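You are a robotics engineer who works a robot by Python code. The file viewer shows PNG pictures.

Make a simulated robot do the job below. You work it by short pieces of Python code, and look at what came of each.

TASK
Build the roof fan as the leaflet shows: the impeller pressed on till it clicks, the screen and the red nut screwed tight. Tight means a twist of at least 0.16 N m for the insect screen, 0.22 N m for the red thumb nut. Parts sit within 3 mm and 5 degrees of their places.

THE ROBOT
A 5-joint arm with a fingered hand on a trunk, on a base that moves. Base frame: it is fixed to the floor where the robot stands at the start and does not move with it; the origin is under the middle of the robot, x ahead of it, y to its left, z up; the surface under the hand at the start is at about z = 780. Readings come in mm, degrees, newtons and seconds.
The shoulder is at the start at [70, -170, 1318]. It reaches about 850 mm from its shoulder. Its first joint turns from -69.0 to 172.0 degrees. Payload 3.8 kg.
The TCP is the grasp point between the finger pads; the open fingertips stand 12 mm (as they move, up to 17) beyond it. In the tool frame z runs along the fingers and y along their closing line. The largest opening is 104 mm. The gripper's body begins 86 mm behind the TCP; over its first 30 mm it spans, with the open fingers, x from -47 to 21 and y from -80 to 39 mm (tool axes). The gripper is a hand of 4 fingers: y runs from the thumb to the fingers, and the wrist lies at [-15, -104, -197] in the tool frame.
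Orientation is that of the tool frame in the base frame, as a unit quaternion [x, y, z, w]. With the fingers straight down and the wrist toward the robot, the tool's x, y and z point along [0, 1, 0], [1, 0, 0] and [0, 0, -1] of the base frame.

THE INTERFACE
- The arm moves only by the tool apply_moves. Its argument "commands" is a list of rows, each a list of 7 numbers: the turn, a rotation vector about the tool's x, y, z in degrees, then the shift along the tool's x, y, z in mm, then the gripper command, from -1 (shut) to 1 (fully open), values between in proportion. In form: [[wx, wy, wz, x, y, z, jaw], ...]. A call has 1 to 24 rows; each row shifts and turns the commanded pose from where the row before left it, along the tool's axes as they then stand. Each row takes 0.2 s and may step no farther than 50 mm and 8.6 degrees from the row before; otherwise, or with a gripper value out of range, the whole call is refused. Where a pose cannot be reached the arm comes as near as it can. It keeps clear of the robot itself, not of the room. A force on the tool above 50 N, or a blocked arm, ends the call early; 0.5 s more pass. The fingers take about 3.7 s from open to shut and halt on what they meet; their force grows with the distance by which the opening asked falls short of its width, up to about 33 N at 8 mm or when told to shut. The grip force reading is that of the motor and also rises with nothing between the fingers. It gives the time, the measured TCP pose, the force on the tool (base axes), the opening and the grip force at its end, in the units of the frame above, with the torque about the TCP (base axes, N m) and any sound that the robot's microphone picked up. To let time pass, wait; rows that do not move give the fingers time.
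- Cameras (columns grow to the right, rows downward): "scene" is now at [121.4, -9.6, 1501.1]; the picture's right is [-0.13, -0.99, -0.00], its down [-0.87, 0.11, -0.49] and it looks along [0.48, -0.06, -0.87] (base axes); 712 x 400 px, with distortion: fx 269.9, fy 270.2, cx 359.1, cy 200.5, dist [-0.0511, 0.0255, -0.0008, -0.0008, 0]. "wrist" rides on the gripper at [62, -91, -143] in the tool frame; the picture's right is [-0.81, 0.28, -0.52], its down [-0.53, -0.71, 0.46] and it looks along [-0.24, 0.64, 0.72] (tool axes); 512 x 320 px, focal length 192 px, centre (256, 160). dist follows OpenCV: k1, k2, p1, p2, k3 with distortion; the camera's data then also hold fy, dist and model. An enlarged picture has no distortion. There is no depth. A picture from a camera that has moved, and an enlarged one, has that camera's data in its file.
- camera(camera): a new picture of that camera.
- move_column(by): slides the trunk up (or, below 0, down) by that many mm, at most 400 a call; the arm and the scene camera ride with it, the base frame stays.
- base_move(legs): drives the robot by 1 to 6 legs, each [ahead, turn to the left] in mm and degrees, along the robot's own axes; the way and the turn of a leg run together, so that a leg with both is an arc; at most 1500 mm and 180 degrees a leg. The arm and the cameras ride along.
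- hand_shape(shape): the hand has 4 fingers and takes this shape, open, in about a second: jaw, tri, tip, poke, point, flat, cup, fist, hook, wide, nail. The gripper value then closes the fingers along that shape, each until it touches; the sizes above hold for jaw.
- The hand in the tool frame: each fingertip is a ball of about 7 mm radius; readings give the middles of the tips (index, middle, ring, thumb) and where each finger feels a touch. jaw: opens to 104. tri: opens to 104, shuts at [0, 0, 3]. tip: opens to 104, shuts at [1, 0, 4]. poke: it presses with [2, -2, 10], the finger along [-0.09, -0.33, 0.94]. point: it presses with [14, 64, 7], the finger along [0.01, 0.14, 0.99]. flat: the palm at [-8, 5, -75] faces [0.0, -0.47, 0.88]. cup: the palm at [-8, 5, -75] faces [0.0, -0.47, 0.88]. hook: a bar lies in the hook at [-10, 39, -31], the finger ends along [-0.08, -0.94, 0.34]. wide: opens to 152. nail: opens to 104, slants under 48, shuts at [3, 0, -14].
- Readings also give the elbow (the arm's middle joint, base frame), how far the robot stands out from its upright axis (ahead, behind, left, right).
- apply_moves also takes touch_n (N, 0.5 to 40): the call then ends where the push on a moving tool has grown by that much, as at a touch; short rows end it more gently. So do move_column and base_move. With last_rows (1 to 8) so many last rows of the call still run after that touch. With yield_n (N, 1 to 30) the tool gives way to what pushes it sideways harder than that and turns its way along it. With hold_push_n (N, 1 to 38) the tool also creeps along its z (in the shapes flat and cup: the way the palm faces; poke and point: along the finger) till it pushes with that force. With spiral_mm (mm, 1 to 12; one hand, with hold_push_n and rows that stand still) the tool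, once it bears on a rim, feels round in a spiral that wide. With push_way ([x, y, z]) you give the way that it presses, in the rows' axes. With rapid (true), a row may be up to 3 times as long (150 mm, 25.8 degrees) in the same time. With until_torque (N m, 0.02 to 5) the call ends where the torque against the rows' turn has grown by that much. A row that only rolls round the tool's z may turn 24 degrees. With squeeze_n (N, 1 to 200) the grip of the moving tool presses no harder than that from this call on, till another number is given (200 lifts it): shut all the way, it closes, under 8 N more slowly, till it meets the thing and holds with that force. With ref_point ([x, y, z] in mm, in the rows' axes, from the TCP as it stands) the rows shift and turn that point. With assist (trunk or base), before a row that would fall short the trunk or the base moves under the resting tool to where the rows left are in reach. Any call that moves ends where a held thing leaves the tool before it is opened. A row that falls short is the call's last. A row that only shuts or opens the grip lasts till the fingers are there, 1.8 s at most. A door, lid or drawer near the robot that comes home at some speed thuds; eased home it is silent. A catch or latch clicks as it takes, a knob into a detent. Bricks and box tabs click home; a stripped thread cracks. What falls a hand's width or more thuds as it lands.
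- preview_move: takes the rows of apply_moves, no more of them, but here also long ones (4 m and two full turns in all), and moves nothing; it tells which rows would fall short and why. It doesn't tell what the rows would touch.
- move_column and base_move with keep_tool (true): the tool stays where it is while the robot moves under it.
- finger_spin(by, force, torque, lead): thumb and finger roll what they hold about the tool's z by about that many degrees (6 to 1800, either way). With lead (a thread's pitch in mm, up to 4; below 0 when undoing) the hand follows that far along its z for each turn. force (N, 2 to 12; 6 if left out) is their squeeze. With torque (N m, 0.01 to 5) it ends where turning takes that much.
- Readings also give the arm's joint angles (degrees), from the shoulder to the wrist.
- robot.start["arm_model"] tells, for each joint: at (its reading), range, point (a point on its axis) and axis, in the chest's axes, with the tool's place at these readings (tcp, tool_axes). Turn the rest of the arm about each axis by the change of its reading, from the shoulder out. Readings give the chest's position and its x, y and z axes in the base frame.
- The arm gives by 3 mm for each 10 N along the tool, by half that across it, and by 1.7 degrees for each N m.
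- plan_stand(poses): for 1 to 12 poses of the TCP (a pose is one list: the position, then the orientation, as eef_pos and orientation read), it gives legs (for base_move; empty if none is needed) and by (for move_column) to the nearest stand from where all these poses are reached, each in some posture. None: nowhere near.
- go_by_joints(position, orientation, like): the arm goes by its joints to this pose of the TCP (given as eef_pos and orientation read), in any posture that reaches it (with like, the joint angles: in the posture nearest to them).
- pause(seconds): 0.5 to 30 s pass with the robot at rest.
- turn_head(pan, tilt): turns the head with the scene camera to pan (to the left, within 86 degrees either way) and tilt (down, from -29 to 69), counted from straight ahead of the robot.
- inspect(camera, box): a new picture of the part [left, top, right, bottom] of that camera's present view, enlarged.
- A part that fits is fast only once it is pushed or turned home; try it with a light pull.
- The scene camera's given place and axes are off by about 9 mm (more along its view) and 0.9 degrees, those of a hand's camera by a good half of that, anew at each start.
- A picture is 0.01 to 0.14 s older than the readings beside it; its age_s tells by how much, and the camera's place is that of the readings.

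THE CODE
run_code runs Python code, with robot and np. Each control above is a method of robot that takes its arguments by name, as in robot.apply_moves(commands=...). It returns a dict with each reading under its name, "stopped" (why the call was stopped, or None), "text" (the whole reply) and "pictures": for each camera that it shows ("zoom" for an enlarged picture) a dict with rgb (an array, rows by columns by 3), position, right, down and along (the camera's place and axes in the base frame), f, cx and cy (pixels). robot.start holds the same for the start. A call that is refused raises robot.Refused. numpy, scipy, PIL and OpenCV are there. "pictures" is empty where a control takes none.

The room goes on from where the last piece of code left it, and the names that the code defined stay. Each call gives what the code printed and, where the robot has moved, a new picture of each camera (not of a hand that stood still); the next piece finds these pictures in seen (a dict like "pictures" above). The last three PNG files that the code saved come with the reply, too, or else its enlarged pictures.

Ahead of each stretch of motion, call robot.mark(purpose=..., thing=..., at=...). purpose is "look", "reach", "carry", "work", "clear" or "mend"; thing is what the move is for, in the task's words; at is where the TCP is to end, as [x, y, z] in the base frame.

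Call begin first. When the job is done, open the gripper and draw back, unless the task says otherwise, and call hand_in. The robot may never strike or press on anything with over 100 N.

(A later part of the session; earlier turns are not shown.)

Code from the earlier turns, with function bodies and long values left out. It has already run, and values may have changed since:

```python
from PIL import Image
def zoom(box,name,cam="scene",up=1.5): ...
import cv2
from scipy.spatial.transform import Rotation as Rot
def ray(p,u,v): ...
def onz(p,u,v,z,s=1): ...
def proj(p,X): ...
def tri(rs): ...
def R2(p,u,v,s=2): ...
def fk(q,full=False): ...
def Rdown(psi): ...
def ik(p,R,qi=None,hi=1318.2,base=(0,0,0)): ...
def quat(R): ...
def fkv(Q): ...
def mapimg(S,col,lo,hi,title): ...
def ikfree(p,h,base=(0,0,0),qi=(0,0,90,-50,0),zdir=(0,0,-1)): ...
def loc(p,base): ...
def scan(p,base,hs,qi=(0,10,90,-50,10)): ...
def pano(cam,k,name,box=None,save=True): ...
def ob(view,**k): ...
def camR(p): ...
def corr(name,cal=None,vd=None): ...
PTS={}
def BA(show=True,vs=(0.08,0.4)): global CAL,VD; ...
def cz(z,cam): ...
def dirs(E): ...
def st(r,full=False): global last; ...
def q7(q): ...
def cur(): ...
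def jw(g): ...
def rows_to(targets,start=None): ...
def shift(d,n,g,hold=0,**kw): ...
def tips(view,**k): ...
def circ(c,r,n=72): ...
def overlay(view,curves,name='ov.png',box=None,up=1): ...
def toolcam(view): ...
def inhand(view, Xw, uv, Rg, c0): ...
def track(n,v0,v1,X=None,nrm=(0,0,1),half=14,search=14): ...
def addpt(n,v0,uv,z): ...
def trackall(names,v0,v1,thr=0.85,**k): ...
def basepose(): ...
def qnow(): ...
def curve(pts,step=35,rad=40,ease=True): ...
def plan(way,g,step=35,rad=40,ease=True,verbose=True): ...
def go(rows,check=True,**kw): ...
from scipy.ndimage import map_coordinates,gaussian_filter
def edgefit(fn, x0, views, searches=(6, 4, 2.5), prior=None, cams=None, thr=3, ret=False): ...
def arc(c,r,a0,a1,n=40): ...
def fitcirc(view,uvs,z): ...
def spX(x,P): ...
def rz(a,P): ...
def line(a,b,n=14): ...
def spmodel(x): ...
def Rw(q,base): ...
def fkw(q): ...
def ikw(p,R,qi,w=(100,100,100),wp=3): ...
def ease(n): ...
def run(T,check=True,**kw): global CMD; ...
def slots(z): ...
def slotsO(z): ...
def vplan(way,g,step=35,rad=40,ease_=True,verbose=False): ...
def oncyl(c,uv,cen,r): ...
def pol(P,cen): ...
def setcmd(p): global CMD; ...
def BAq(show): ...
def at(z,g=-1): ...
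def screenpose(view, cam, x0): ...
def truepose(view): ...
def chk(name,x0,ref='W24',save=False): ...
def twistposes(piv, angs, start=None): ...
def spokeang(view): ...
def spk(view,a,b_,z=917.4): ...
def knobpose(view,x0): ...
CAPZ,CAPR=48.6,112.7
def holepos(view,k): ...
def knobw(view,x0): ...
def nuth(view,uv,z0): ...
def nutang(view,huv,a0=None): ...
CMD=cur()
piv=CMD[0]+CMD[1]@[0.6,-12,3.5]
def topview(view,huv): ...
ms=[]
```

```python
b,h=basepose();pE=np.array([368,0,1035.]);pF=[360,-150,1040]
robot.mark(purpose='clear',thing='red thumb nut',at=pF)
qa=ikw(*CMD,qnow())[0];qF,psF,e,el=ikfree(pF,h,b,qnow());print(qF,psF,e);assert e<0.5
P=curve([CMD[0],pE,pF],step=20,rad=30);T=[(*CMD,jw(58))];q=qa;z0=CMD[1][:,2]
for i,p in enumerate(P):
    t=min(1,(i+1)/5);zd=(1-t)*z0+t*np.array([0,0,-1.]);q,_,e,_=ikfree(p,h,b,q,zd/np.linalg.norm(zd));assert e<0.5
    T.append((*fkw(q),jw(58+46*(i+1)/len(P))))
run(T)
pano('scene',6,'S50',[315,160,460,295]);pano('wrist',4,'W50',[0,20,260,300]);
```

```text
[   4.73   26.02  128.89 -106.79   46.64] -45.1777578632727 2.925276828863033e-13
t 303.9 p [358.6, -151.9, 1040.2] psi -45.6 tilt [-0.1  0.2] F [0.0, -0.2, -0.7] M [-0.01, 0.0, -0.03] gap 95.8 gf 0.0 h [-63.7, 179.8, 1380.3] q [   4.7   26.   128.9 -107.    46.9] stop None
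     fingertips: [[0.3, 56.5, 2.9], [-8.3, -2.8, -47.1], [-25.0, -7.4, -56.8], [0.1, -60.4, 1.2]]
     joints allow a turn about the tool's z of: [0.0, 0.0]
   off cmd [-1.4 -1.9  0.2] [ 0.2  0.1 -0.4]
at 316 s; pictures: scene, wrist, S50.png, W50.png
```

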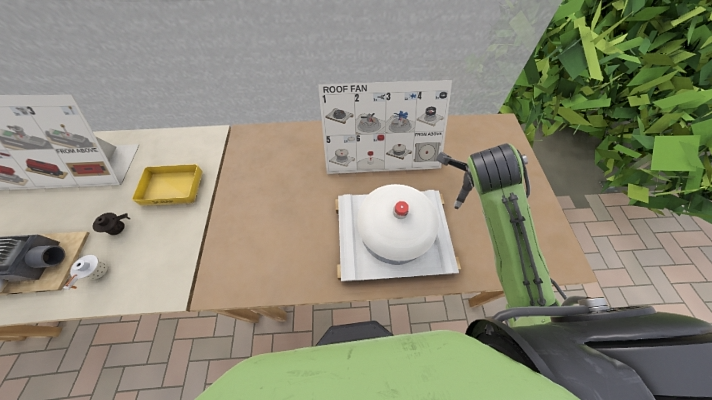

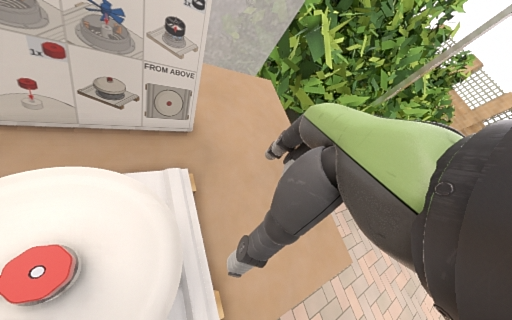

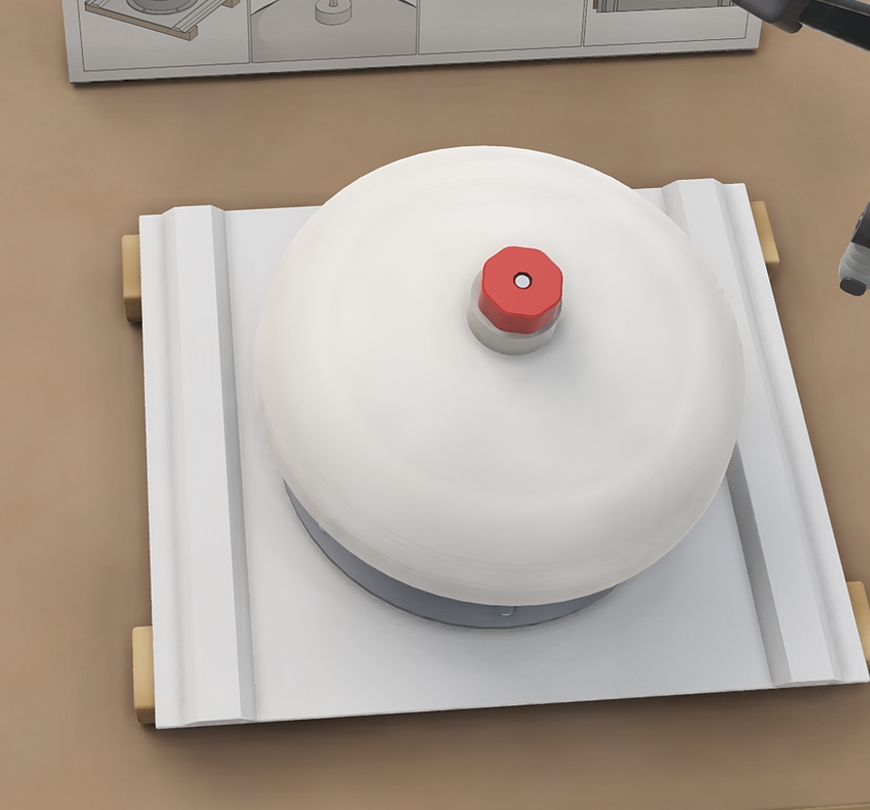

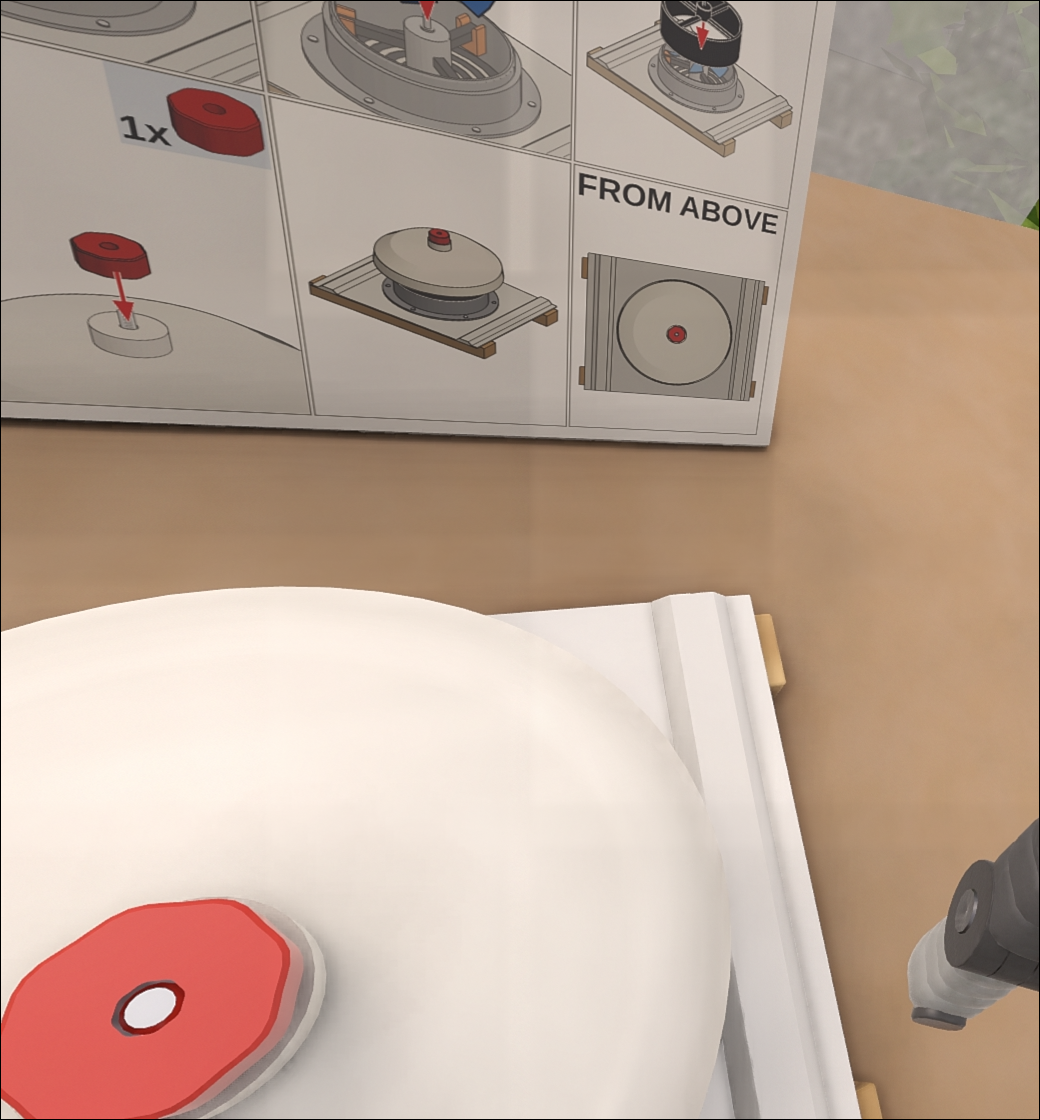

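```python
print('nut angle',nutang('W50',(149,1007)),nutang('S50',(523,280)),'nut',tri([ray(corr('W50'),149,1007),ray(corr('S50'),523,280)]))
c=corr('S50')
for n,uv in[('shFL',(156,728)),('shBL',(139,216)),('shBR',(745,184))]: print(n,onz(c,*uv,PTS[n][2])-PTS[n])
def fn(x,v):
    R=Rot.from_rotvec(np.radians([x[2],x[3],0]));a=(-60,20) if v=='W50' else (-80,70)
    return [R.apply(arc([0,0,-CAPZ],CAPR,*a,40))+[x[0],x[1],957.6]]
overlay('S50',[circ([367.8,1.3,957.6-72.6],CAPR),circ([367.8,1.3,957.6-CAPZ],CAPR),circ([367.8,1.3,973.7],17,24)])
```

```text
nut angle 28.25 28.75 nut (array([367.04,   1.06, 974.58]), [0.08, 0.08])
shFL [-0.47  0.51  0.  ]
shBL [-0.49 -0.07  0.  ]
shBR [-1.18 -0.33  0.  ]
at 316 s; pictures: ov.png
```

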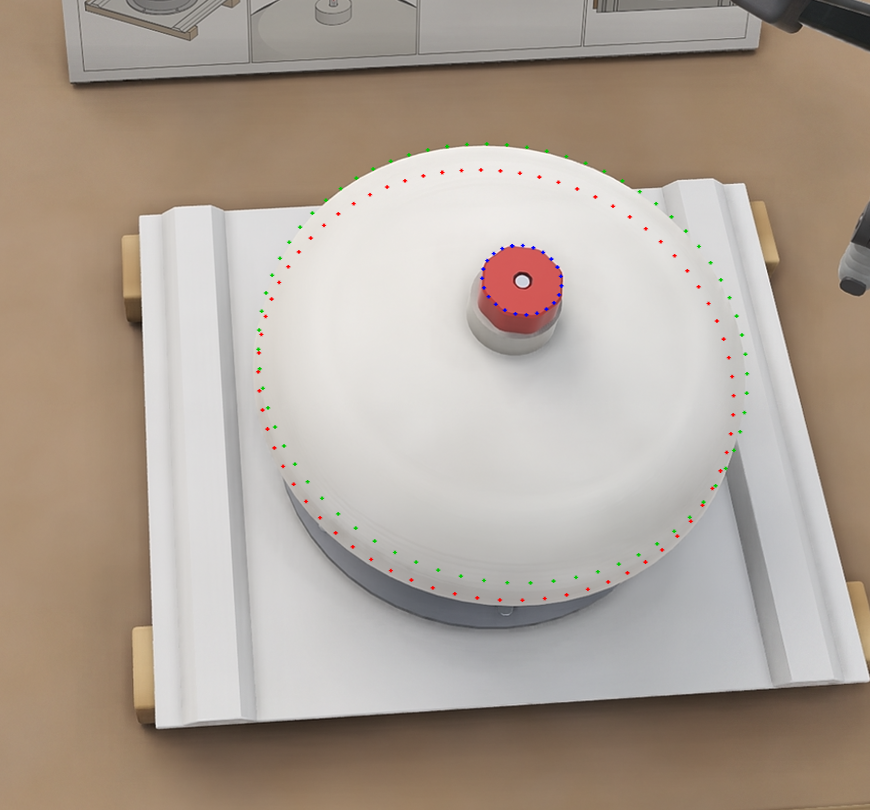

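Request:
hand_in()

```text
Handed in.
```

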